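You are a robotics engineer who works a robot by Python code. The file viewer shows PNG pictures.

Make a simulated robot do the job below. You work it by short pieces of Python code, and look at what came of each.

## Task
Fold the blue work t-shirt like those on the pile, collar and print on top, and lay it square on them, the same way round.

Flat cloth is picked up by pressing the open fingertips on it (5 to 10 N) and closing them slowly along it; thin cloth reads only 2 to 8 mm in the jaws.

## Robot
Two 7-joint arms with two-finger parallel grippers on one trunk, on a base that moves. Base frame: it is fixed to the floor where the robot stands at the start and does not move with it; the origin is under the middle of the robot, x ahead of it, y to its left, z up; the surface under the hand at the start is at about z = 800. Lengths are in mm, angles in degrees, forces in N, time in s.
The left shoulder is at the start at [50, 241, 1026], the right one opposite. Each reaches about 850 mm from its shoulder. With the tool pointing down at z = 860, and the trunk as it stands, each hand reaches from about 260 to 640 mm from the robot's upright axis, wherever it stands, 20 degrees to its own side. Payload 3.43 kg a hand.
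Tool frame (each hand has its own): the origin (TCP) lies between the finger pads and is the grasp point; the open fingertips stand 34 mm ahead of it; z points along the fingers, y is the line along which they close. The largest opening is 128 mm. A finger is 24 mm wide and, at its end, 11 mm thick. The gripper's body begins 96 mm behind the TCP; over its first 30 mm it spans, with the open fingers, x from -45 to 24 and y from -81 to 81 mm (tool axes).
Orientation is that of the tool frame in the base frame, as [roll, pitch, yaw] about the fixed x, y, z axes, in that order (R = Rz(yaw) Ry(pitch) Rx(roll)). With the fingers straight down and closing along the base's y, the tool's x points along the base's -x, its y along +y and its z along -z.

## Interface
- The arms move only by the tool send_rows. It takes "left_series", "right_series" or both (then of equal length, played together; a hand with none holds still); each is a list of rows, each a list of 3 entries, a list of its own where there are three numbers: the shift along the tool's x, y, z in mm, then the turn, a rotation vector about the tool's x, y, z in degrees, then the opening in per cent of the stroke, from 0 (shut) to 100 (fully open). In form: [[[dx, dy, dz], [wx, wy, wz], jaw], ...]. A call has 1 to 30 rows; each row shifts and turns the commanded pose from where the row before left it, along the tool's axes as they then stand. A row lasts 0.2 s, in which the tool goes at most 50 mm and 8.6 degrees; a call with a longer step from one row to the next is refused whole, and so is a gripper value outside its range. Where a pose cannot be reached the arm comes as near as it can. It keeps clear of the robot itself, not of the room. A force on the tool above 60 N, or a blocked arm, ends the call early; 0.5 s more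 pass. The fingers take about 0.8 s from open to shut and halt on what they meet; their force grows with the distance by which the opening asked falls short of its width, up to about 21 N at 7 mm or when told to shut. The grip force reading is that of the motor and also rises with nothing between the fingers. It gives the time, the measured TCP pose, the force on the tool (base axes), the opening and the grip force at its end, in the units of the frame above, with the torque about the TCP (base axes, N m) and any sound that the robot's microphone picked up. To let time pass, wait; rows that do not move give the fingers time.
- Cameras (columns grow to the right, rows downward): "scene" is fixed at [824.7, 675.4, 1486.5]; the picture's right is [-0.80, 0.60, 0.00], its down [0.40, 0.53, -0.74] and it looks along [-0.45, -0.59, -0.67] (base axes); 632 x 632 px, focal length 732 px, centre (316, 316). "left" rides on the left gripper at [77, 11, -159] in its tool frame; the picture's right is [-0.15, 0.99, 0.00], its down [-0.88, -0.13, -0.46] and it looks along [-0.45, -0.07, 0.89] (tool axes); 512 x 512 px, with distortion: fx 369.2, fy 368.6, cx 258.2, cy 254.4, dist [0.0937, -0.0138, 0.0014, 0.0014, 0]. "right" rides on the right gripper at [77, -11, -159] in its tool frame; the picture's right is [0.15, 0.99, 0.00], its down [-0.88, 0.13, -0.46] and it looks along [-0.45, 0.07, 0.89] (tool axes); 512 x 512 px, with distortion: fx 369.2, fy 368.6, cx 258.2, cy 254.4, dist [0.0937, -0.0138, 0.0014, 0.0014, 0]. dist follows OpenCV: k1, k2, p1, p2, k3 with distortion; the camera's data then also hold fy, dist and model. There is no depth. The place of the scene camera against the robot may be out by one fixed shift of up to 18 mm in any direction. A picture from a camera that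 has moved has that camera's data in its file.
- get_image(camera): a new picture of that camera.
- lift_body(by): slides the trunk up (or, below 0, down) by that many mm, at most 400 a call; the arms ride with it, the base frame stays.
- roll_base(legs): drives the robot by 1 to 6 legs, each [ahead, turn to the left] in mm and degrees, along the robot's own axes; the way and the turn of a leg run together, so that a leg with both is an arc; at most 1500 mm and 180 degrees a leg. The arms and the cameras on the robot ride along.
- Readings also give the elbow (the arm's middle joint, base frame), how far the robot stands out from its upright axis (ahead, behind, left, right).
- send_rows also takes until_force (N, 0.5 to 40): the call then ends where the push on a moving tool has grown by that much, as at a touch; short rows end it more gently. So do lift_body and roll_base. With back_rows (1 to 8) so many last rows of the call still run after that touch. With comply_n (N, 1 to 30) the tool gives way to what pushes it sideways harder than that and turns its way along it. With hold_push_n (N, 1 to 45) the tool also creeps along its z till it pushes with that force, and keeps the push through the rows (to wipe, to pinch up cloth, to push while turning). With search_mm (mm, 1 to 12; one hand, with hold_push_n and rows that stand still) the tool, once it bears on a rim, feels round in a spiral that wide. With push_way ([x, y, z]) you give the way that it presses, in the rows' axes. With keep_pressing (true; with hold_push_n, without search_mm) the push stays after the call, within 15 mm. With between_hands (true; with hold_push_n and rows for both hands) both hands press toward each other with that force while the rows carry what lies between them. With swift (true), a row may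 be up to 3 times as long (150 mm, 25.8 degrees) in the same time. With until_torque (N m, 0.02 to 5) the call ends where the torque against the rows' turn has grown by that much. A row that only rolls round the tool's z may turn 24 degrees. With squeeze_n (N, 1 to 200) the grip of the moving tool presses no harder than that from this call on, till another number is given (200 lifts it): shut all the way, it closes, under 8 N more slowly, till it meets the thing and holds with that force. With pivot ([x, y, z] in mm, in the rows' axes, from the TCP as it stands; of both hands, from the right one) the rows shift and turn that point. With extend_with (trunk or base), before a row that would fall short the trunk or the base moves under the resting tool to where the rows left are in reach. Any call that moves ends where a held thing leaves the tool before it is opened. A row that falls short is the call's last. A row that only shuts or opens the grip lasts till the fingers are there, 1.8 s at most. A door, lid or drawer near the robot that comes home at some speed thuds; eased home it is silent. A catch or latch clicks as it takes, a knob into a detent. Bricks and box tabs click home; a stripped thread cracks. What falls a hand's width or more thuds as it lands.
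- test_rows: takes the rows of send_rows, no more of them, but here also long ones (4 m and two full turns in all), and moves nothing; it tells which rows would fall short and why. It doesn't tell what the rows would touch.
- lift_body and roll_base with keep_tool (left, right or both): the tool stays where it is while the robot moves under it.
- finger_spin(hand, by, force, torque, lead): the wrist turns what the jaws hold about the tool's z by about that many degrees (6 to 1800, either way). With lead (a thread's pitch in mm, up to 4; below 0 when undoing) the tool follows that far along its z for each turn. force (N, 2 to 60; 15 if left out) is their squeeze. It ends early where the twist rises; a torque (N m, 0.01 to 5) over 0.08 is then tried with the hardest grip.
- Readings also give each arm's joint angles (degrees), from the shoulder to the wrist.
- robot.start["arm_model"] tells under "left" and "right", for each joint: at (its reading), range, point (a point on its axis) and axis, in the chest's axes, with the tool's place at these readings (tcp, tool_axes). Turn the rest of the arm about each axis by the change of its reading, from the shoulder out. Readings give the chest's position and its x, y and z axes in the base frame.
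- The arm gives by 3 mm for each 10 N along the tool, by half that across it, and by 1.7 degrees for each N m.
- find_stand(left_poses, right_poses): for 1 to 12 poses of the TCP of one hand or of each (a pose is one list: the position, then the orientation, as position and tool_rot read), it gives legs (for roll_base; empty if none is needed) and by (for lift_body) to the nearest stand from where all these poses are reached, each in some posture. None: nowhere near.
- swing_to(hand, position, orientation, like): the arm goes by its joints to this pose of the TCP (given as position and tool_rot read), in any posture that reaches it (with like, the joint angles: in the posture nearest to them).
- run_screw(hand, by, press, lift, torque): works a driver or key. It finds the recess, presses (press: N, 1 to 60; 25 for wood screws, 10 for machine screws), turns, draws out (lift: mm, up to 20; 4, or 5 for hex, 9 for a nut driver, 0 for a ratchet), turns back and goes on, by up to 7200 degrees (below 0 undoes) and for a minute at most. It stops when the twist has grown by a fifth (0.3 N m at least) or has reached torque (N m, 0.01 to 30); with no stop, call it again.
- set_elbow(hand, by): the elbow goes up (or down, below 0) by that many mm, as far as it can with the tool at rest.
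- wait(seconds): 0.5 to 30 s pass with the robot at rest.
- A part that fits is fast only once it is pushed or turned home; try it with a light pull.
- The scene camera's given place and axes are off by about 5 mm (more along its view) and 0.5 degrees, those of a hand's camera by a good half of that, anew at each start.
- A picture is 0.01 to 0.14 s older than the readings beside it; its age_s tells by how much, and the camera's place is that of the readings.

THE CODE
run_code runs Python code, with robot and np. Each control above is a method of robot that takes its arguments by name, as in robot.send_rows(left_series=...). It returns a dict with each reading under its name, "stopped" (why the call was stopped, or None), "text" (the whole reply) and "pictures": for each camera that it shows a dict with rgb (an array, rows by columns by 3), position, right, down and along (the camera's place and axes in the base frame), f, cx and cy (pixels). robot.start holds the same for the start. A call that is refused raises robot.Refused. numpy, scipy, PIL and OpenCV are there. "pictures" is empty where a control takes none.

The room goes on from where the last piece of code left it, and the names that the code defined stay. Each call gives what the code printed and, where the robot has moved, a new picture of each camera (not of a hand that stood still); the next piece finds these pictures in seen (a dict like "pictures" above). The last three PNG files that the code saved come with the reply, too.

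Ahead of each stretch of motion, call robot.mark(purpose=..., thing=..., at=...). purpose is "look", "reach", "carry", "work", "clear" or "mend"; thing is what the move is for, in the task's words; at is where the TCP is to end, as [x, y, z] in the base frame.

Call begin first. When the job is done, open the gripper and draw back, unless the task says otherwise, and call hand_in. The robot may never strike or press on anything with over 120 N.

Request:
begin()

```text
The code runs in /workdir/runs/start0.
time: 0.0
left_position: [422.5, 399.0, 1048.9]
left_tool_rot: [-179.9, 0.0, -179.9]
left_ft_force: [0.0, 0.0, 0.0]
left_moment: [0.0, 0.0, 0.0]
left_finger_gap: 128.0
left_grasp_force: 0.0
left_joint angles: [-20.0, 130.6, 34.3, 84.0, 127.3, -100.5, 17.0]
left_elbow: [138.0, 469.0, 1218.0]
right_position: [371.6, -31.3, 1142.1]
right_tool_rot: [180.0, 0.0, 180.0]
right_ft_force: [0.0, 0.0, 0.0]
right_moment: [0.0, 0.0, 0.0]
right_finger_gap: 128.0
right_grasp_force: 0.0
right_joint angles: [153.8, 7.1, -116.6, 70.7, -27.0, 101.6, -125.6]
right_elbow: [195.0, -262.0, 1300.0]
trunk travel left (down, up): [-198.0, 204.0]
robot x, y, heading: [-3.8, -2.9, 0.0]
stands out: [470.0, 280.0, 540.0, 330.0]
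chest position: [0.0, 0.0, 1026.3]
chest axes: [[1.0, 0.0, 0.0], [0.0, 1.0, 0.0], [0.0, 0.0, 1.0]]
at 0 s; pictures: scene, right, left
```

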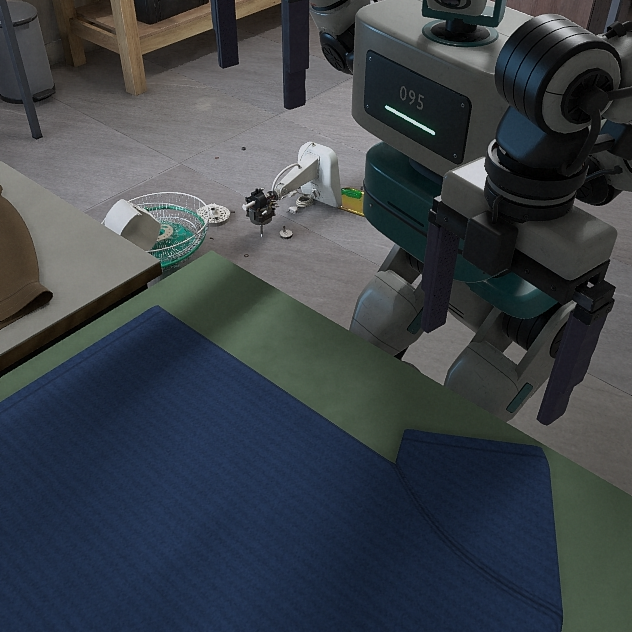

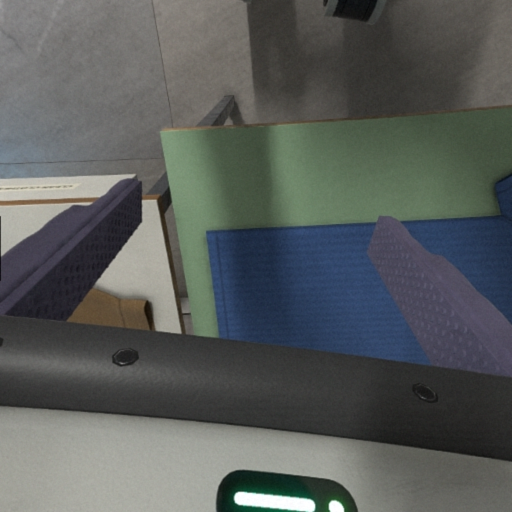

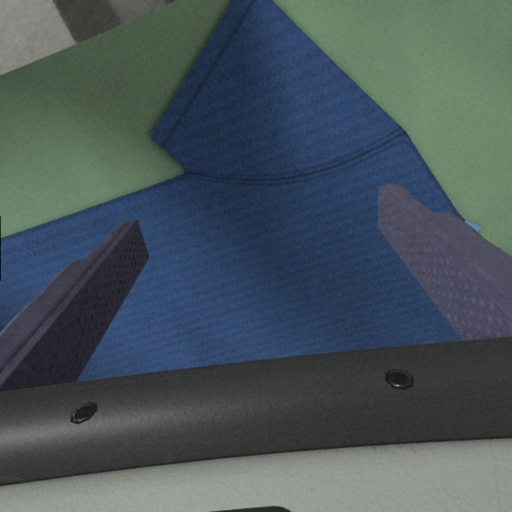

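```python
import json
s=robot.start
for k,v in s.items():
    if k=='pictures':
        for c,p in v.items():
            print(c,{a:(b if a!='rgb' else b.shape) for a,b in p.items()})
    else: print(k,v)
```

```text
stopped None
text time: 0.0
left_position: [422.5, 399.0, 1048.9]
left_tool_rot: [-179.9, 0.0, -179.9]
left_ft_force: [0.0, 0.0, 0.0]
left_moment: [0.0, 0.0, 0.0]
left_finger_gap: 128.0
left_grasp_force: 0.0
left_joint angles: [-20.0, 130.6, 34.3, 84.0, 127.3, -100.5, 17.0]
left_elbow: [138.0, 469.0, 1218.0]
right_position: [371.6, -31.3, 1142.1]
right_tool_rot: [180.0, 0.0, 180.0]
right_ft_force: [0.0, 0.0, 0.0]
right_moment: [0.0, 0.0, 0.0]
right_finger_gap: 128.0
right_grasp_force: 0.0
right_joint angles: [153.8, 7.1, -116.6, 70.7, -27.0, 101.6, -125.6]
right_elbow: [195.0, -262.0, 1300.0]
trunk travel left (down, up): [-198.0, 204.0]
robot x, y, heading: [-3.8, -2.9, 0.0]
stands out: [470.0, 280.0, 540.0, 330.0]
chest position: [0.0, 0.0, 1026.3]
chest axes: [[1.0, 0.0, 0.0], [0.0, 1.0, 0.0], [0.0, 0.0, 1.0]]
time 0.0
left_position [422.5, 399.0, 1048.9]
left_tool_rot [-179.9, 0.0, -179.9]
left_ft_force [0.0, 0.0, 0.0]
left_moment [0.0, 0.0, 0.0]
left_finger_gap 128.0
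left_grasp_force 0.0
left_joint angles [-20.0, 130.6, 34.3, 84.0, 127.3, -100.5, 17.0]
left_elbow [138.0, 469.0, 1218.0]
right_position [371.6, -31.3, 1142.1]
right_tool_rot [180.0, 0.0, 180.0]
right_ft_force [0.0, 0.0, 0.0]
right_moment [0.0, 0.0, 0.0]
right_finger_gap 128.0
right_grasp_force 0.0
right_joint angles [153.8, 7.1, -116.6, 70.7, -27.0, 101.6, -125.6]
right_elbow [195.0, -262.0, 1300.0]
trunk travel left (down, up) [-198.0, 204.0]
robot x, y, heading [-3.8, -2.9, 0.0]
stands out [470.0, 280.0, 540.0, 330.0]
chest position [0.0, 0.0, 1026.3]
chest axes [[1.0, 0.0, 0.0], [0.0, 1.0, 0.0], [0.0, 0.0, 1.0]]
scene {'position': array([ 824.7,  675.4, 1486.5]), 'right': array([-0.7966,  0.6046,  0.    ]), 'down': array([ 0.4033,  0.5313, -0.745 ]), 'along': array([-0.4504, -0.5935, -0.667 ]), 'f': 732.1, 'cx': 316.0, 'cy': 316.0, 'age_s': 0.035, 'rgb': (632, 632, 3)}
right {'position': array([ 294.5,  -41.6, 1301.5]), 'right': array([-1.456e-01,  9.894e-01,  2.000e-04]), 'down': array([0.8802, 0.1295, 0.4566]), 'along': array([ 0.4517,  0.0667, -0.8897]), 'f': 369.2, 'cx': 258.2, 'cy': 254.4, 'fy': 368.6, 'dist': array([ 0.0937, -0.0138,  0.0014,  0.0014,  0.    ]), 'model': 'radial', 'age_s': 0.029, 'rgb': (512, 512, 3)}
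left {'position': array([ 345.3,  409.8, 1208.1]), 'right': array([ 1.462e-01,  9.893e-01, -7.000e-04]), 'down': array([ 0.8799, -0.1296,  0.4571]), 'along': array([ 0.4521, -0.0674, -0.8894]), 'f': 369.2, 'cx': 258.2, 'cy': 254.4, 'fy': 368.6, 'dist': array([ 0.0937, -0.0138,  0.0014,  0.0014,  0.    ]), 'model': 'radial', 'age_s': 0.024, 'rgb': (512, 512, 3)}
arm_model {'left': {'at': [-20.03, 130.6, 34.34, 84.02, 127.33, -100.46, 16.97], 'range': [[-66.0, 170.0], [-23.0, 147.0], [-147.0, 147.0], [2.0, 144.0], [-164.0, 164.0], [-115.0, 115.0], [-172.0, 172.0]], 'point': [[50.0, 176.7, 0.0], [50.0, 241.1, 0.0], [70.7, 311.8, 56.9], [137.6, 469.2, 191.9], [230.4, 457.6, 221.3], [422.3, 399.3, 258.6], [422.3, 399.2, 203.6]], 'axis': [[0.0, -1.0, 0.0], [0.9395, 0.0, -0.3426], [-0.2229, -0.7593, -0.6113], [0.3151, 0.5373, -0.7823], [-0.9407, 0.2859, -0.1826], [-0.2909, -0.9567, 0.0008], [-0.0008, 0.0011, 1.0]], 'slides': [False, False, False, False, False, False, False], 'tcp': [422.5, 399.0, 22.6], 'tool_axes': [[-1.0, -0.0009, -0.0008], [-0.0009, 1.0, -0.0011], [0.0008, -0.0011, -1.0]]}, 'right': {'at': [153.78, 7.13, -116.65, 70.69, -27.02, 101.59, -125.64], 'range': [[-66.0, 170.0], [-23.0, 147.0], [-147.0, 147.0], [2.0, 144.0], [-164.0, 164.0], [-115.0, 115.0], [-172.0, 172.0]], 'point': [[50.0, -176.8, 0.0], [50.0, -241.2, 0.0], [90.8, -252.7, 82.8], [194.9, -261.9, 274.0], [255.0, -193.7, 310.8], [371.5, -31.3, 351.8], [371.5, -31.3, 296.8]], 'axis': [[0.0, -1.0, 0.0], [0.8971, 0.0, -0.4418], [0.4384, -0.1242, 0.8902], [-0.7772, 0.445, 0.4448], [0.5709, 0.7959, 0.2012], [-0.8126, 0.5829, -0.0001], [0.0002, 0.0002, -1.0]], 'slides': [False, False, False, False, False, False, False], 'tcp': [371.6, -31.3, 115.8], 'tool_axes': [[-1.0, 0.0002, -0.0002], [0.0002, 1.0, 0.0002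], [0.0002, 0.0002, -1.0]]}}
at 0 s; pictures: none, as the robot has not moved
```

```python
import cv2
from PIL import Image
from scipy.spatial.transform import Rotation as Rot
def axes(p):
    return np.array([p['right'],p['down'],p['along']],float)
def proj(p,P):
    P=np.asarray(P,float); sh=P.shape[:-1]
    q=(P.reshape(-1,3)-np.array(p['position']))@axes(p).T
    x=q[:,0]/q[:,2]; y=q[:,1]/q[:,2]
    bad=q[:,2]<=1
    if 'dist' in p:
        k1,k2,p1,p2,k3=p['dist']; r2=x*x+y*y
        bad|=r2>1.5
        f=1+k1*r2+k2*r2*r2+k3*r2**3
        x,y=x*f+2*p1*x*y+p2*(r2+2*x*x), y*f+p1*(r2+2*y*y)+2*p2*x*y
    u=p['f']*x+p['cx']; v=p.get('fy',p['f'])*y+p['cy']
    u[bad]=-1e4; v[bad]=-1e4
    return np.stack([u,v],-1).reshape(sh+(2,))
def ray(p,uv):
    uv=np.asarray(uv,float).reshape(-1,1,2)
    K=np.array([[p['f'],0,p['cx']],[0,p.get('fy',p['f']),p['cy']],[0,0,1]])
    n=cv2.undistortPoints(uv,K,np.array(p.get('dist',np.zeros(5)),float)).reshape(-1,2)
    d=np.c_[n,np.ones(len(n))]@axes(p)
    return d/np.linalg.norm(d,axis=1)[:,None]
def back(p,uv,z=800):
    d=ray(p,uv); o=np.array(p['position'],float)
    return o+d*((z-o[2])/d[:,2])[:,None]
def tri(obs):
    A=np.zeros((3,3));b=np.zeros(3)
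    for p,uv in obs:
        d=ray(p,uv)[0];M=np.eye(3)-np.outer(d,d);A+=M;b+=M@np.array(p['position'],float)
    X=np.linalg.solve(A,b)
    return X,[np.round(proj(p,X)-uv,1) for p,uv in obs]
def ortho(p,xr=(100,1100),yr=(-700,1000),z=800,s=0.6,grid=True,gain=1.0,step=100):
    # up=+x, left=+y
    xs=np.arange(xr[1],xr[0],-1/s); ys=np.arange(yr[1],yr[0],-1/s)
    X,Y=np.meshgrid(xs,ys,indexing='ij')
    uv=proj(p,np.stack([X,Y,np.full_like(X,z)],-1)).astype(np.float32)
    im=cv2.remap(p['rgb'],uv[...,0],uv[...,1],cv2.INTER_CUBIC)
    im=np.clip(im*gain,0,255).astype(np.uint8)
    if grid: im=dogrid(im,xr,yr,s,step)
    return im
def dogrid(im,xr,yr,s,step=100):
    im=im.copy(); o=im.copy()
    for x in range(int(np.ceil(xr[0]/step))*step,int(xr[1])+1,step):
        r=int(round((xr[1]-x)*s)); cv2.line(o,(0,r),(im.shape[1],r),(255,255,0),1)
    for y in range(int(np.ceil(yr[0]/step))*step,int(yr[1])+1,step):
        c=int(round((yr[1]-y)*s)); cv2.line(o,(c,0),(c,im.shape[0]),(255,255,0),1)
    im=cv2.addWeighted(im,0.75,o,0.25,0)
    for x in range(int(np.ceil(xr[0]/step))*step,int(xr[1])+1,step):
        r=int(round((xr[1]-x)*s)); cv2.putText(im,str(x),(2,r-2),0,0.35,(255,255,0),1)
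    for y in range(int(np.ceil(yr[0]/step))*step,int(yr[1])+1,step):
        c=int(round((yr[1]-y)*s)); cv2.putText(im,str(y),(c+2,10),0,0.35,(255,255,0),1)
    return im
def save(im,n): Image.fromarray(im).save(n)
P0=robot.start['pictures']
for c in P0: save(ortho(P0[c],gain=1.3),f'o_{c}.png')
```

```text
at 0 s; pictures: o_scene.png, o_right.png, o_left.png
```

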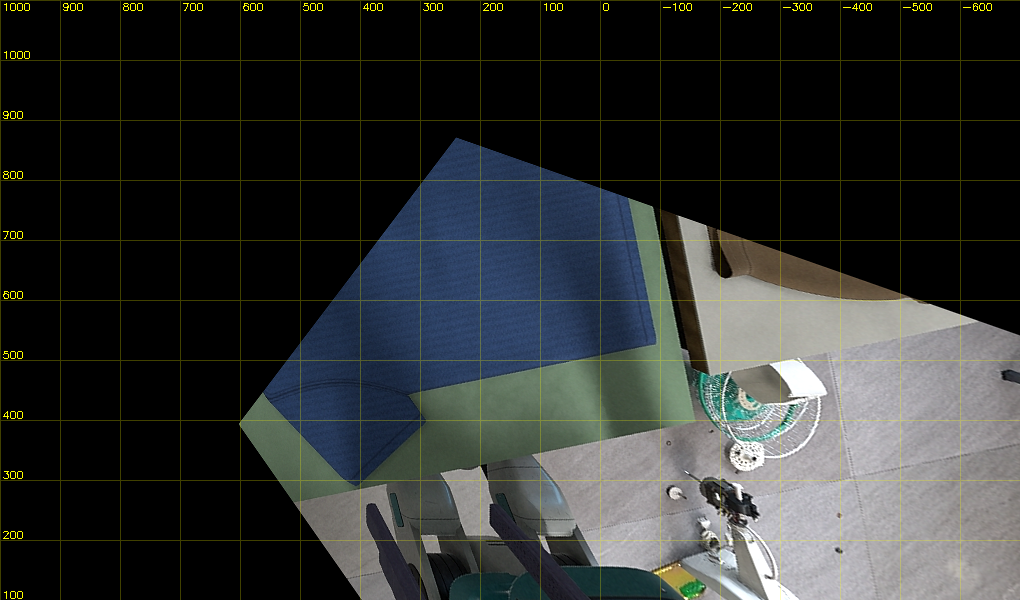

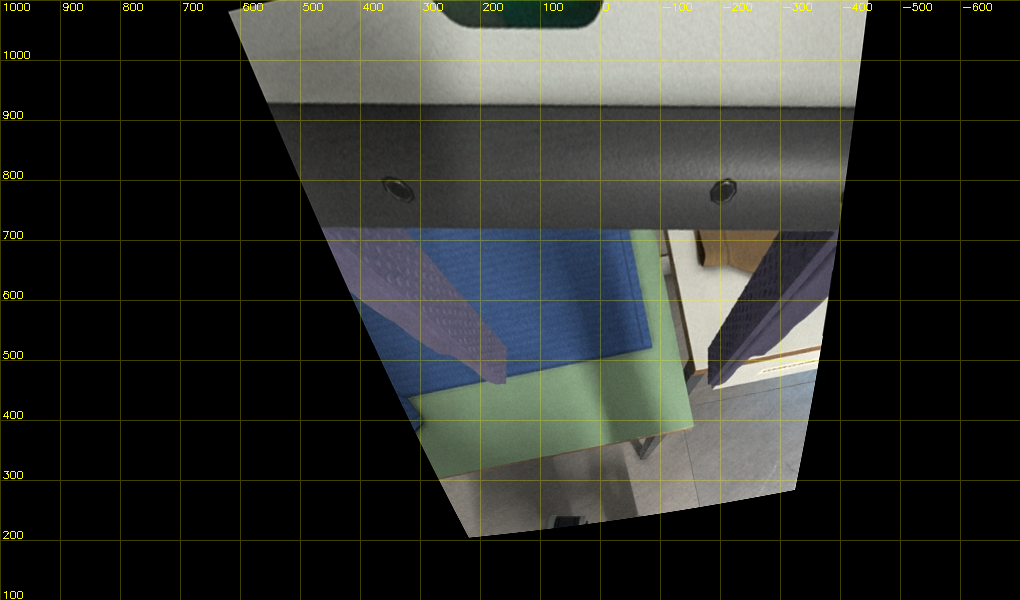

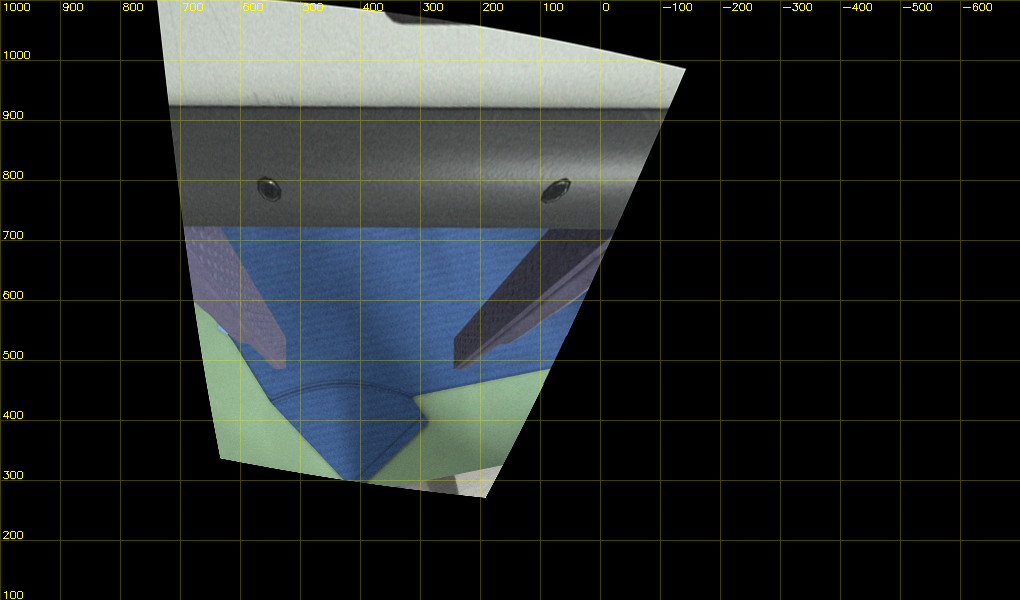

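```python
last=robot.start
def R_of(rpy): return Rot.from_euler('xyz',rpy,degrees=True).as_matrix()
def rpy_of(R): return Rot.from_matrix(R).as_euler('xyz',degrees=True)
def Rz(a): return Rot.from_euler('z',a,degrees=True).as_matrix()
def Ry(a): return Rot.from_euler('y',a,degrees=True).as_matrix()
def Rx(a): return Rot.from_euler('x',a,degrees=True).as_matrix()
RD=np.diag([-1.,1,-1])
def Rt(yaw=0,tilt=0,tdir=None):
    # fingers down, camera side toward -heading(yaw); fingers lean by tilt toward heading tdir
    if tdir is None: tdir=yaw
    return Rz(tdir)@Ry(-tilt)@Rz(-tdir)@Rz(yaw)@RD
def pose(h,r=None):
    r=r or last
    return np.array(r[h+'_position'],float),R_of(r[h+'_tool_rot'])
def rows_from(p,R,poses):
    out=[]
    for q,Q,j in poses:
        d=R.T@(np.asarray(q)-p); w=Rot.from_matrix(R.T@Q).as_rotvec(degrees=True)
        out.append([[float(x) for x in d],[float(x) for x in w],float(j)]); p,R=np.asarray(q,float),Q
    return out
def slerp(R0,R1,t): return R0@Rot.from_rotvec(Rot.from_matrix(R0.T@R1).as_rotvec()*t).as_matrix()
def ang(R0,R1): return np.degrees(np.linalg.norm(Rot.from_matrix(R0.T@R1).as_rotvec()))
def nrows(p,R,q,Q,v=40,w=7): return max(1,int(np.ceil(max(np.linalg.norm(np.asarray(q)-p)/v,ang(R,Q)/w))))
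def seg(p,R,q,Q,j,n,j0=None):
    j0=j if j0 is None else j0
    return [(p+(np.asarray(q)-p)*(i/n),slerp(R,Q,i/n),j0+(j-j0)*i/n) for i in range(1,n+1)]
def show(r):
    ks=['time','stopped','left_position','left_tool_rot','left_ft_force','left_finger_gap','left_grasp_force','right_position','right_tool_rot','right_ft_force','right_finger_gap','right_grasp_force','robot x, y, heading','chest position']
    print('; '.join(f"{k}={r.get(k)}" for k in ks if k in r))
pl,Rl=pose('left'); pr,Rr=pose('right')
ql,Ql=[400,480,1330],Rt(45,20)
qr,Qr=[440,60,1380],Rt(15,18)
n=max(nrows(pl,Rl,ql,Ql),nrows(pr,Rr,qr,Qr))
L=rows_from(pl,Rl,seg(pl,Rl,ql,Ql,100,n)); Rr_=rows_from(pr,Rr,seg(pr,Rr,qr,Qr,100,n))
print(n); print(robot.test_rows(left_series=L,right_series=Rr_)['text'])
```

```text
8
left hand would fall short: row 6, 7, 8 (row 6: joint 2, 6 at its end (1 is at the shoulder); short by 18.0 mm and 3.0 degrees; the last pose is in reach with the trunk moved by 100.0 mm; with extend_with the robot looks for a place from which the rows are in reach)
right hand would fall short: row 4, 5, 6, 7, 8 (row 4: joint 3, 6 at its end (1 is at the shoulder); short by 24.0 mm and 2.0 degrees; the last pose is in reach with the trunk moved by 200.0 mm; with extend_with the robot looks for a place from which the rows are in reach)
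at 0 s; pictures: scene
```

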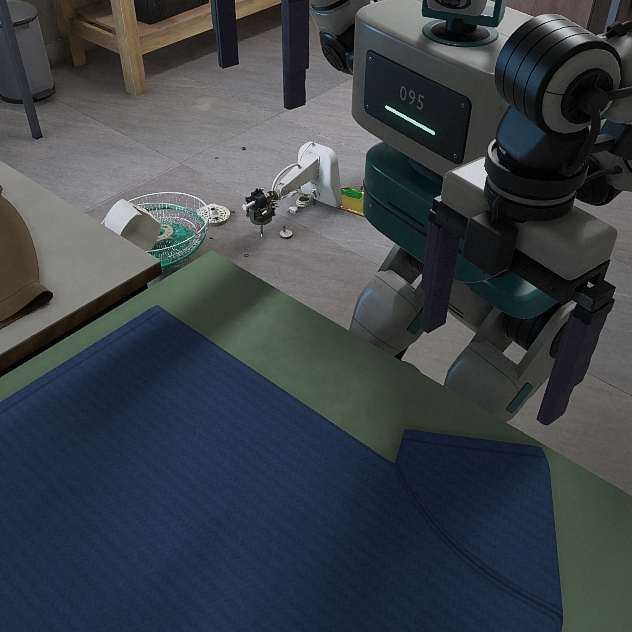

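```python
def mk(targets,v=40,w=7,jaw=None):
    # targets: {hand:(q,Q,j)}
    n=max(nrows(*pose(h),t[0],t[1],v,w) for h,t in targets.items())
    return {h+'_series':rows_from(*pose(h),seg(*pose(h),t[0],t[1],t[2],n)) for h,t in targets.items()}
for ql,Ql,qr,Qr in [([450,500,1240],Rt(55,25),[450,60,1230],Rt(15,25)),([450,500,1200],Rt(55,28),[470,60,1200],Rt(15,28))]:
    print(robot.test_rows(**mk({'left':(ql,Ql,100),'right':(qr,Qr,100)}))['text'])
```

```text
every row is in reach
every row is in reach
at 0 s; pictures: scene
```

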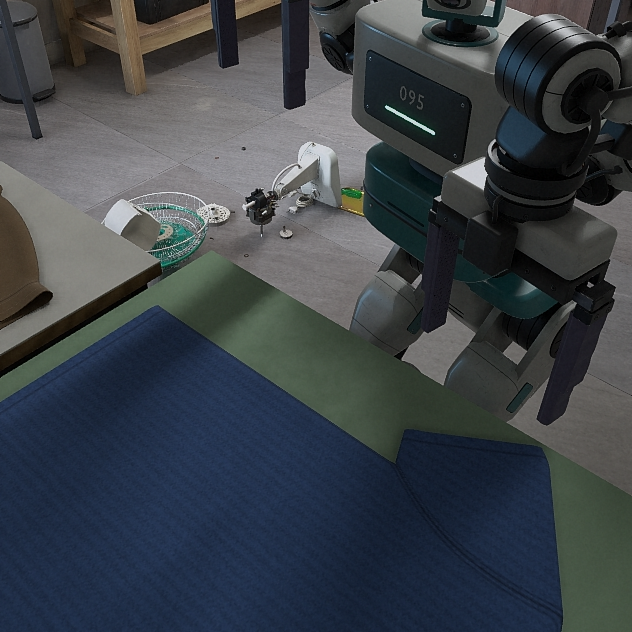

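```python
robot.mark(purpose="look",thing="the pile and the blue work t-shirt",at=[450,500,1240])
last=robot.send_rows(**mk({'left':([450,500,1240],Rt(55,25),100),'right':([450,60,1230],Rt(15,25),100)}))
show(last)
```

```text
time=2.3; stopped=None; left_position=[450.2, 499.9, 1240.0]; left_tool_rot=[-179.9, 25.0, -125.0]; left_ft_force=[-0.5, 0.5, -0.6]; left_finger_gap=128.0; left_grasp_force=0.2; right_position=[450.1, 60.3, 1229.8]; right_tool_rot=[-179.7, 24.9, -164.9]; right_ft_force=[-0.2, -0.5, 1.5]; right_finger_gap=128.0; right_grasp_force=0.0; robot x, y, heading=[-3.8, -2.9, 0.0]; chest position=[0.0, -0.1, 1026.0]
at 2 s; pictures: scene, right, left
```

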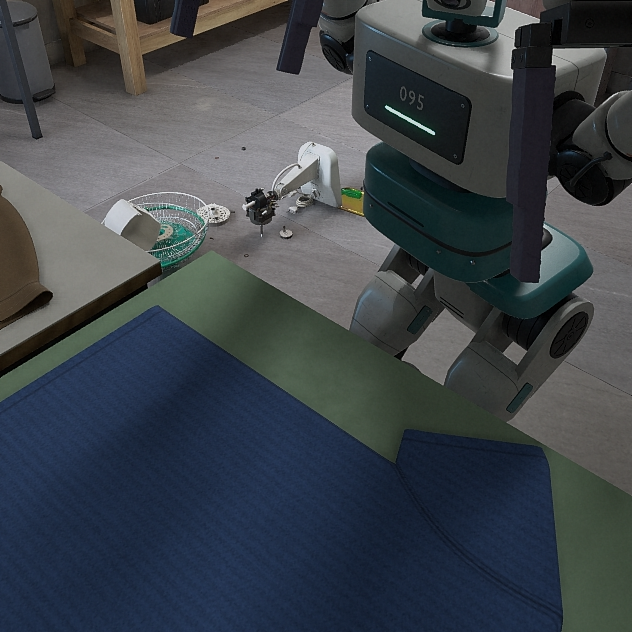

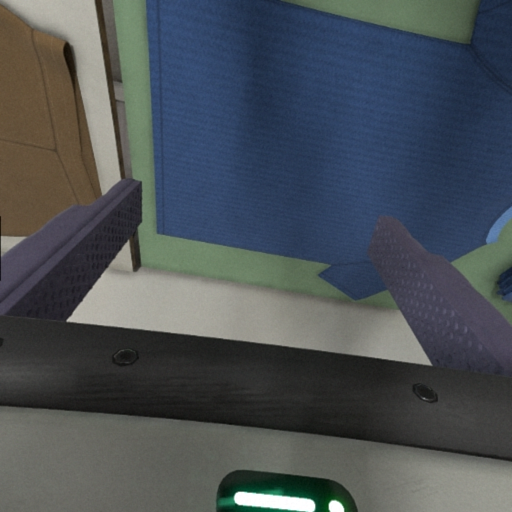

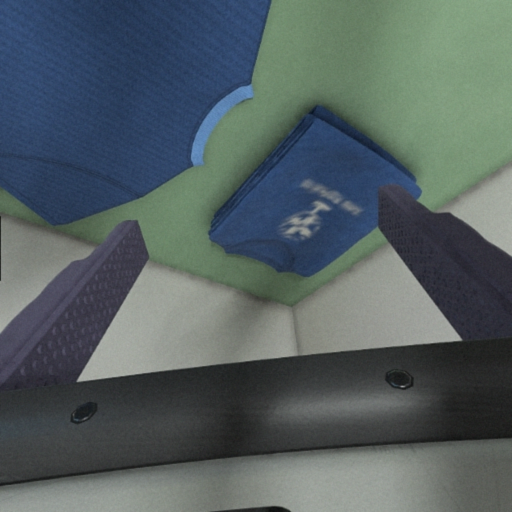

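```python
P1=dict(seen)
save(ortho(P1['left'],xr=(200,1300),yr=(0,1400),s=0.7,gain=1.2),'a.png')
save(ortho(P1['right'],xr=(200,1300),yr=(-400,1000),s=0.7,gain=1.2),'b.png')
def zoom(p,box,k=4,gain=1.0):
    x0,y0,x1,y1=box
    im=cv2.resize(p['rgb'][y0:y1,x0:x1],None,fx=k,fy=k,interpolation=cv2.INTER_CUBIC)
    return np.clip(im*gain,0,255).astype(np.uint8)
save(zoom(P1['left'],(180,70,440,310),4,1.4),'c.png')
```

```text
at 2 s; pictures: a.png, b.png, c.png
```

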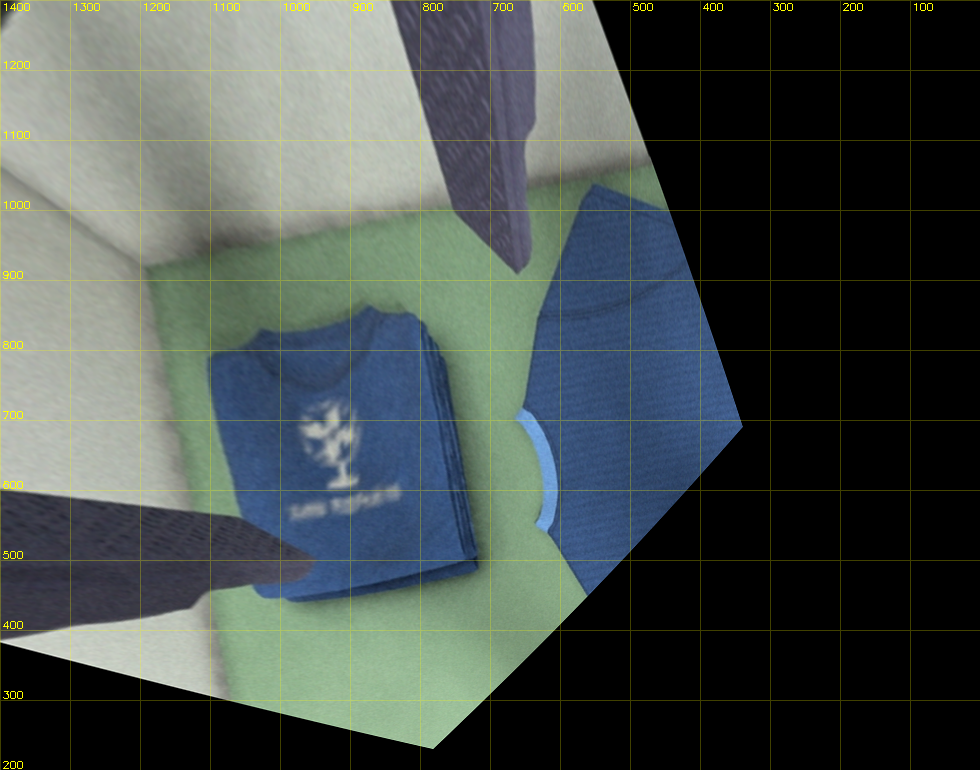

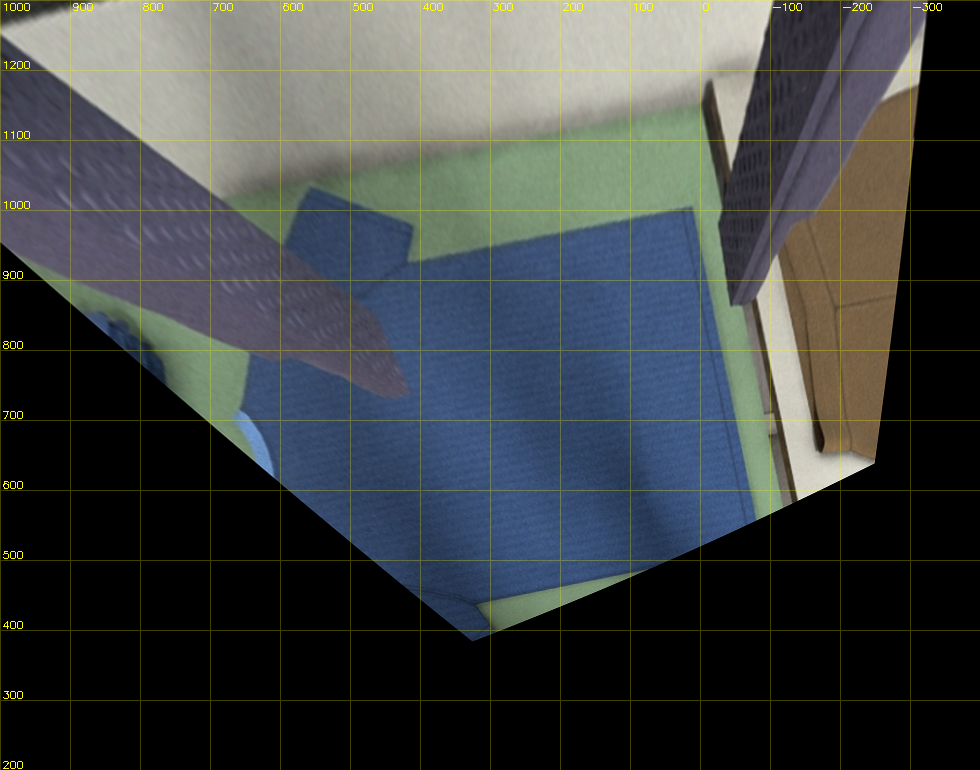

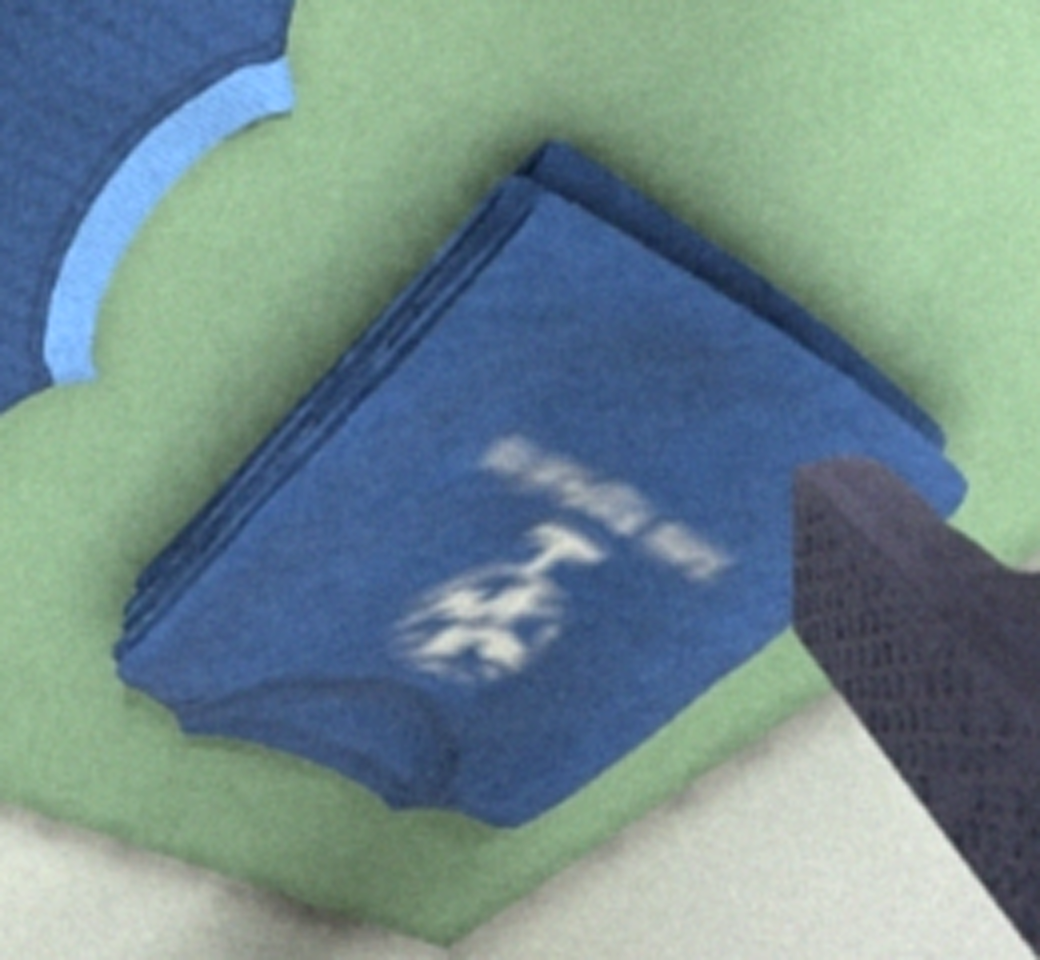

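```python
print(back(P0['scene'],[[212,250],[630,497],[158,305],[396,463],[404,430],[546,447]]).round(0))
print(back(P0['right'],[[161,131],[511,106],[207,231],[503,214]]).round(0))
TH=11.3
def T2B(P):
    P=np.asarray(P,float); return P@Rz(TH).T
def B2T(P):
    P=np.asarray(P,float); return P@Rz(TH)
def orthoT(p,xr=(250,1250),yr=(-300,1100),z=800,s=0.7,grid=True,gain=1.2,step=100):
    xs=np.arange(xr[1],xr[0],-1/s); ys=np.arange(yr[1],yr[0],-1/s)
    X,Y=np.meshgrid(xs,ys,indexing='ij')
    uv=proj(p,T2B(np.stack([X,Y,np.full_like(X,z)],-1))).astype(np.float32)
    im=cv2.remap(p['rgb'],uv[...,0],uv[...,1],cv2.INTER_CUBIC)
    im=np.clip(im*gain,0,255).astype(np.uint8)
    if grid: im=dogrid(im,xr,yr,s,step)
    return im
def handmask(p):
    m=np.ones((512,512),np.uint8)*255
    return m
ims=[orthoT(p,grid=False) for p in (P1['left'],P1['right'],P0['scene'])]
save(dogrid(ims[0],(250,1250),(-300,1100),0.7),'a.png')
save(dogrid(ims[1],(250,1250),(-300,1100),0.7),'b.png')
save(dogrid(ims[2],(250,1250),(-300,1100),0.7),'c.png')
```

```text
[[ 397. -157.  800.]
 [ 266.  512.  800.]
 [ 527.  -91.  800.]
 [ 441.  322.  800.]
 [ 401.  291.  800.]
 [ 286.  411.  800.]]
[[ 390. -154.  800.]
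 [ 303.  270.  800.]
 [ 522.  -84.  800.]
 [ 436.  324.  800.]]
at 2 s; pictures: a.png, b.png, c.png
```

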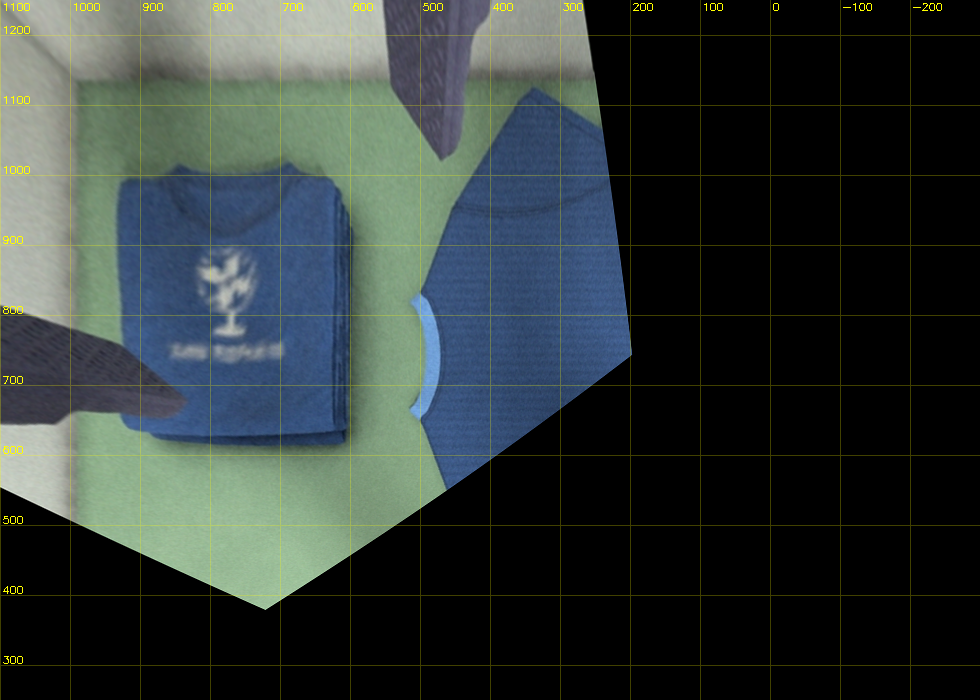

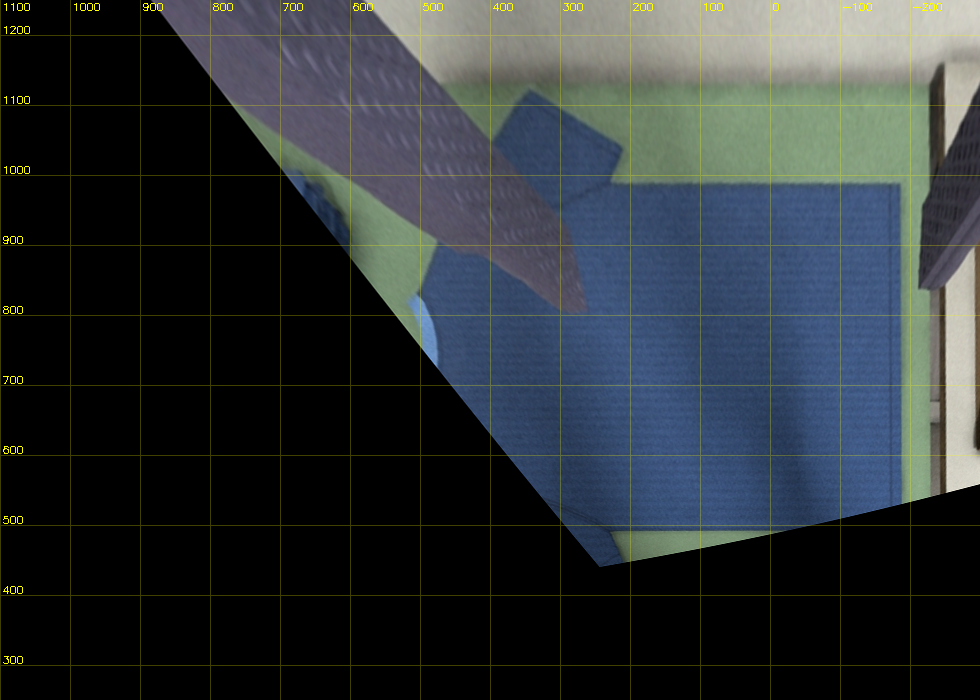

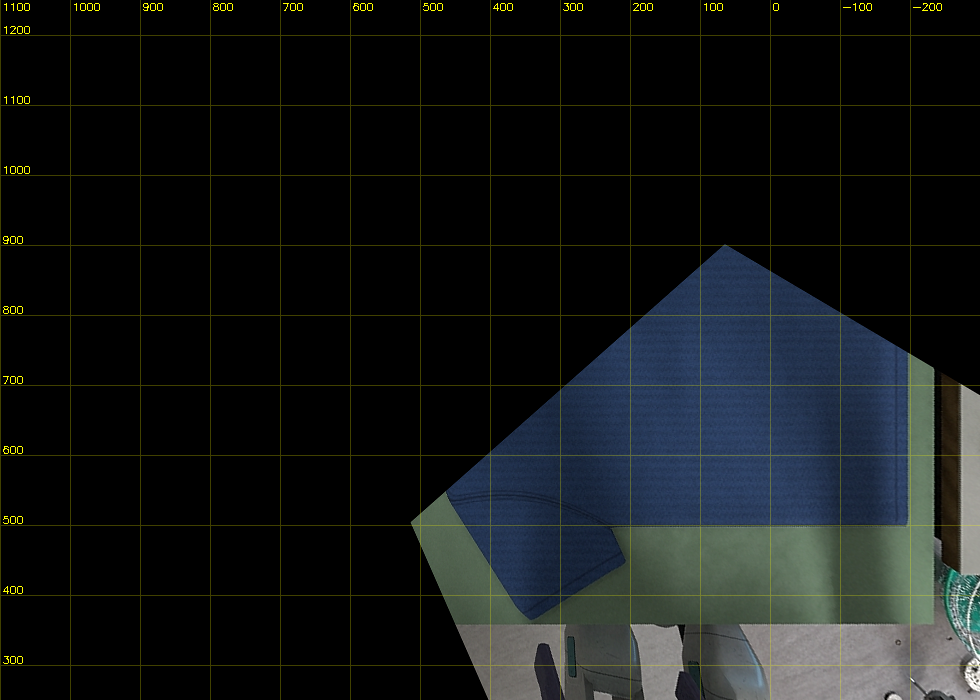

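```python
save(zoom(P1['scene'],(330,100,630,440),3,1.5),'a.png')
save(zoom(P0['right'],(150,0,512,150),3,1.8),'b.png')
print(last['text'])
for z in (0,80,160): print(z,back(P0['right'],[[328,14],[372,22],[385,0],[247,1]],z).round(0))
print(B2T(P1['left']['position']),B2T(P1['right']['position']))
```

```text
time: 2.3
left_position: [450.2, 499.9, 1240.0]
left_tool_rot: [-179.9, 25.0, -125.0]
left_ft_force: [-0.5, 0.5, -0.6]
left_moment: [-0.3, 0.0, -0.14]
left_finger_gap: 128.0
left_grasp_force: 0.2
left_joint angles: [-19.7, 146.8, 37.3, 46.6, 110.2, -108.5, 44.7]
left_elbow: [155.0, 401.0, 1271.0]
right_position: [450.1, 60.3, 1229.8]
right_tool_rot: [-179.7, 24.9, -164.9]
right_ft_force: [-0.2, -0.5, 1.5]
right_moment: [0.03, 0.11, 0.13]
right_finger_gap: 128.0
right_grasp_force: 0.0
right_joint angles: [152.1, -9.8, -111.6, 40.5, -41.2, 97.6, -145.3]
right_elbow: [198.0, -170.0, 1290.0]
left joints allow a turn about the tool's z of: [210.0, -120.0]
right joints allow a turn about the tool's z of: [330.0, -30.0]
trunk travel left (down, up): [-198.0, 204.0]
robot x, y, heading: [-3.8, -2.9, 0.0]
stands out: [530.0, 280.0, 560.0, 300.0]
chest position: [0.0, -0.1, 1026.0]
chest axes: [[1.0, 0.0, -0.0001], [0.0, 1.0, 0.0001], [0.0001, -0.0001, 1.0]]
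0 [[152. 141.   0.]
 [154. 272.   0.]
 [101. 292.   0.]
 [155. -95.   0.]]
80 [[160. 130.  80.]
 [163. 252.  80.]
 [113. 271.  80.]
 [163. -92.  80.]]
160 [[169. 118. 160.]
 [171. 233. 160.]
 [124. 251. 160.]
 [172. -88. 160.]]
[ 432.18537562  314.91976931 1351.8       ] [ 317.67721993  -47.87571341 1342.1       ]
at 2 s; pictures: a.png, b.png
```

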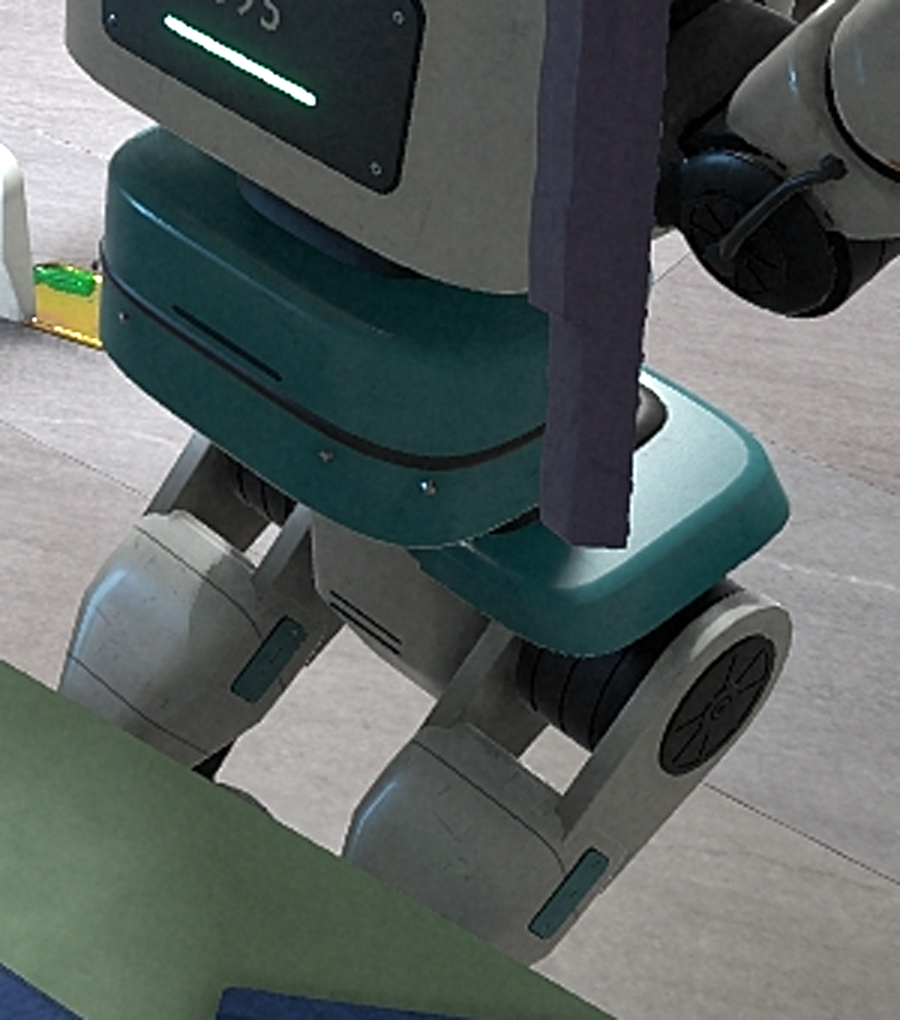

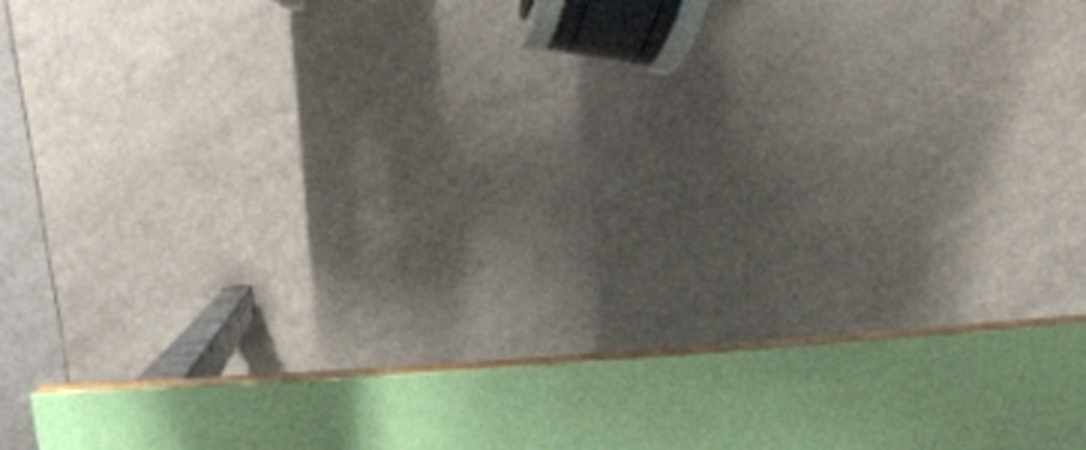

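```python
from scipy.optimize import least_squares
def symm(p,uvR,uvL):
    f=lambda x: np.r_[proj(p,[x[0],-x[1],x[2]])-uvR,proj(p,[x[0],x[1],x[2]])-uvL]
    r=least_squares(f,[100,80,800]); return r.x.round(0),r.fun.round(1)
z3=lambda a,b:np.array([a/3+330,b/3+100])
print('belt',symm(P1['scene'],z3(123,317),z3(325,456)))
print('panel',symm(P1['scene'],z3(111,22),z3(376,168)))
print('thigh',symm(P1['scene'],z3(150,512),z3(420,728)))
AM=robot.start['arm_model']
def fk(h,q,full=False):
    m=AM[h]; R=np.eye(3); t=np.zeros(3); pts=[];axs=[]
    for i in range(7):
        a=np.array(m['axis'][i]); a=a/np.linalg.norm(a); p=np.array(m['point'][i])
        pts.append(R@p+t); axs.append(R@a)
        Ri=Rot.from_rotvec(a*np.radians(q[i]-m['at'][i])).as_matrix()
        t=t+R@(p-Ri@p); R=R@Ri
    P=R@np.array(m['tcp'])+t; Q=R@np.array(m['tool_axes']).T
    return (P,Q,np.array(pts),np.array(axs)) if full else (P,Q)
for h in ('left','right'):
    P,Q,pts,_=fk(h,last[h+'_joint angles'],True); print(P+[0,0,1026],rpy_of(Q),pts.round(0).tolist())
    print(np.linalg.norm(pts[3]-pts[1]),np.linalg.norm(pts[5]-pts[3]),np.linalg.norm(P-pts[5]))
    q=np.array(last[h+'_joint angles']); 
    for e in (2,10,20,30,40): 
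        q[3]=e; pts=fk(h,q,True)[2]; print(e,np.linalg.norm(pts[5]-pts[1]).round(0),end='; ')
    print()
```

```text
belt (array([139.,  79., 820.]), array([-0.1,  0.2,  0.1, -0.2]))
panel (array([147.,  91., 991.]), array([ 0.2, -0.3, -0.2,  0.3]))
thigh (array([ 72., 119., 624.]), array([-1. ,  1.3,  0.9, -1.2]))
[ 450.24839228  499.58329069 1240.07621216] [-179.92042065   25.01084338 -124.99822382] [[50.0, 177.0, 0.0], [50.0, 241.0, 0.0], [76.0, 292.0, 73.0], [155.0, 401.0, 245.0], [226.0, 416.0, 311.0], [393.0, 418.0, 428.0], [406.0, 437.0, 378.0]]
310.6911437905639 300.6469480461808 236.00027221122897
2 611.0; 10 611.0; 20 608.0; 30 600.0; 40 587.0; 
[ 450.30833902   60.21481641 1229.46902543] [-179.69062491   24.82678621 -164.84363432] [[50.0, -177.0, 0.0], [50.0, -241.0, 0.0], [93.0, -225.0, 81.0], [198.0, -170.0, 264.0], [249.0, -112.0, 324.0], [354.0, 36.0, 418.0], [377.0, 41.0, 368.0]]
310.64531057752095 300.69440990094887 236.00001969328954
2 611.0; 10 611.0; 20 608.0; 30 600.0; 40 587.0;
at 2 s; pictures: none, as the robot has not moved
```

```python
def TP(u,v,z): return T2B([u,v,z])
def TR(yaw=0,tilt=0,tdir=None): return Rt(yaw+TH,tilt,None if tdir is None else tdir+TH)
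def tpose(h,r=None):
    p,R=pose(h,r); return B2T(p),Rz(-TH)@R
def testway(Lw=None,Rw=None):
    kw={}
    if Lw: kw['left_series']=rows_from(*pose('left'),Lw)
    if Rw: kw['right_series']=rows_from(*pose('right'),Rw)
    return robot.test_rows(**kw)['text']
for yl in (-90,90):
    Lw=[(TP(413,333,880),TR(yl),47),(TP(413,333,834),TR(yl),47),(TP(400,333,870),TR(yl),0),(TP(260,333,920),TR(yl),0),(TP(390,333,985),TR(yl),0),(TP(550,333,850),TR(yl,-25,0),0)]
    Rw=[(TP(525,-160,880),TR(-90),47),(TP(525,-160,834),TR(-90),47),(TP(520,-160,850),TR(-90),0),(TP(345,-160,860),TR(-90),0),(TP(390,-160,880),TR(-90),0),(TP(460,-160,845),TR(-90,-35,0),0)]
    print(yl,testway(Lw,Rw))
save(orthoT(P1['scene'],xr=(-1200,500),yr=(-1400,700),z=0,s=0.4),'a.png')
save(orthoT(P1['scene'],xr=(330,700),yr=(150,550),z=800,s=2.2,gain=1.8,step=50),'b.png')
```

```text
-90 every row is in reach
90 every row is in reach
at 2 s; pictures: scene, a.png, b.png
```

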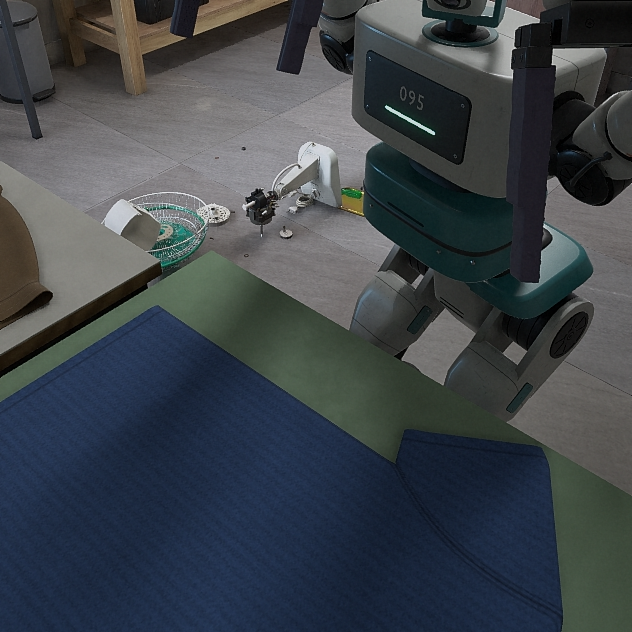

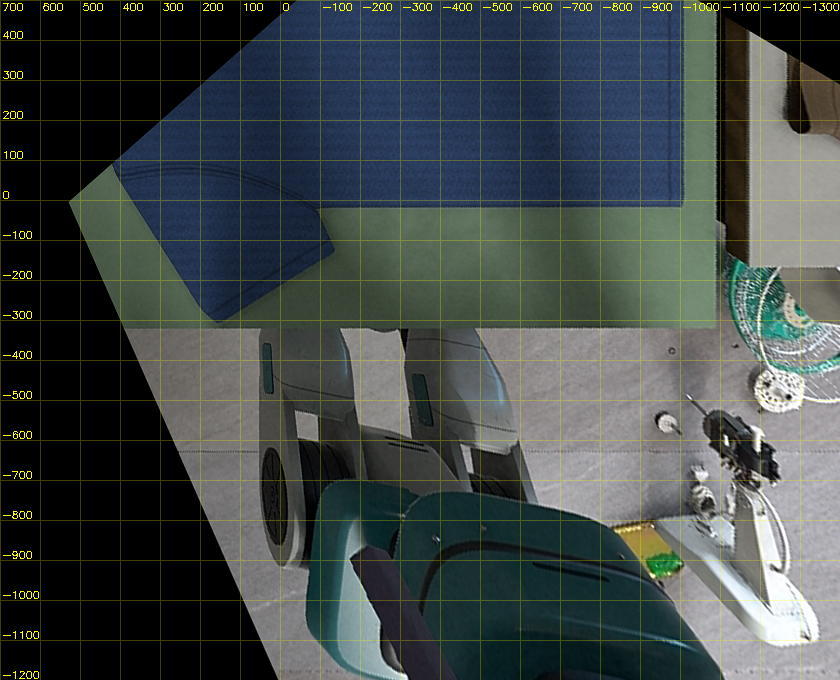

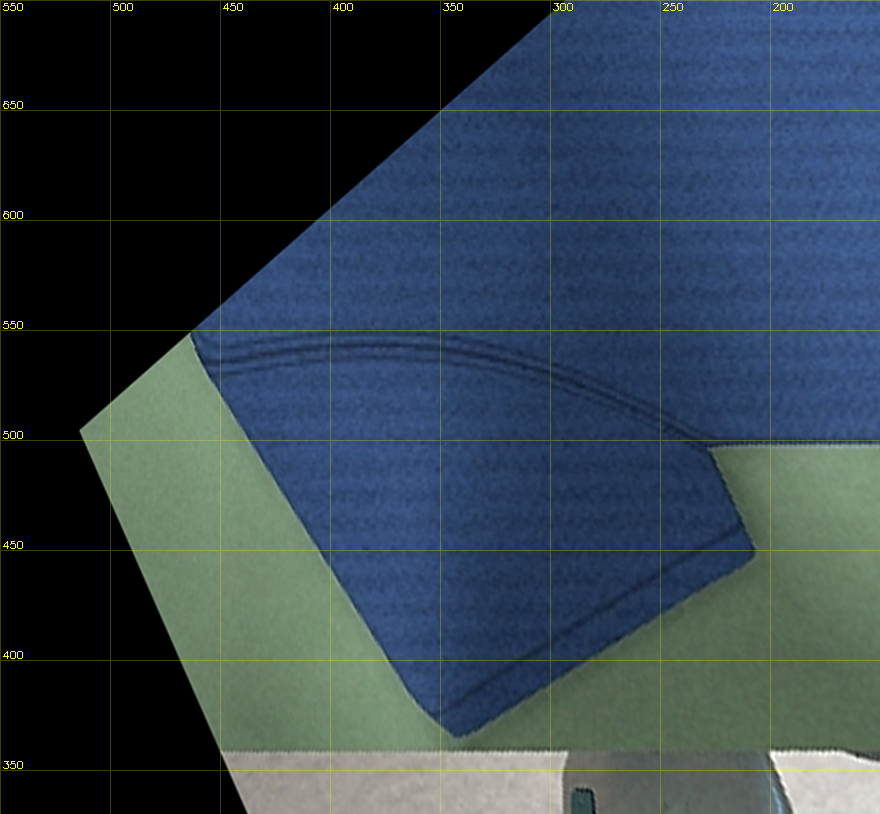

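```python
z4=lambda a,b:[a/4+180,b/4+70]
top=[z4(545,190),z4(968,492),z4(515,828),z4(118,672),z4(395,808),z4(185,732)]
print('bottom',B2T(back(P1['left'],[z4(555,142),z4(945,438),z4(140,580)],800)).round(0).tolist())
for z in (820,830,840,850,860): print(z,B2T(back(P1['left'],top,z)).round(0)[:,:2].tolist())
save(orthoT(P1['left'],xr=(540,1040),yr=(520,980),z=840,s=2,gain=1.6,step=50),'a.png')
save(zoom(P1['right'],(452,190,512,330),7,1.8),'b.png')
```

```text
bottom [[618.0, 612.0, 800.0], [626.0, 882.0, 800.0], [922.0, 600.0, 800.0]]
820 [[629.0, 612.0], [634.0, 901.0], [971.0, 908.0], [972.0, 616.0], [994.0, 827.0], [997.0, 675.0]]
830 [[625.0, 606.0], [630.0, 890.0], [960.0, 897.0], [962.0, 610.0], [983.0, 818.0], [987.0, 668.0]]
840 [[621.0, 601.0], [627.0, 879.0], [950.0, 886.0], [952.0, 605.0], [972.0, 808.0], [976.0, 662.0]]
850 [[617.0, 595.0], [623.0, 868.0], [940.0, 874.0], [941.0, 599.0], [962.0, 799.0], [966.0, 655.0]]
860 [[614.0, 590.0], [619.0, 857.0], [930.0, 863.0], [931.0, 593.0], [951.0, 789.0], [955.0, 648.0]]
at 2 s; pictures: a.png, b.png
```

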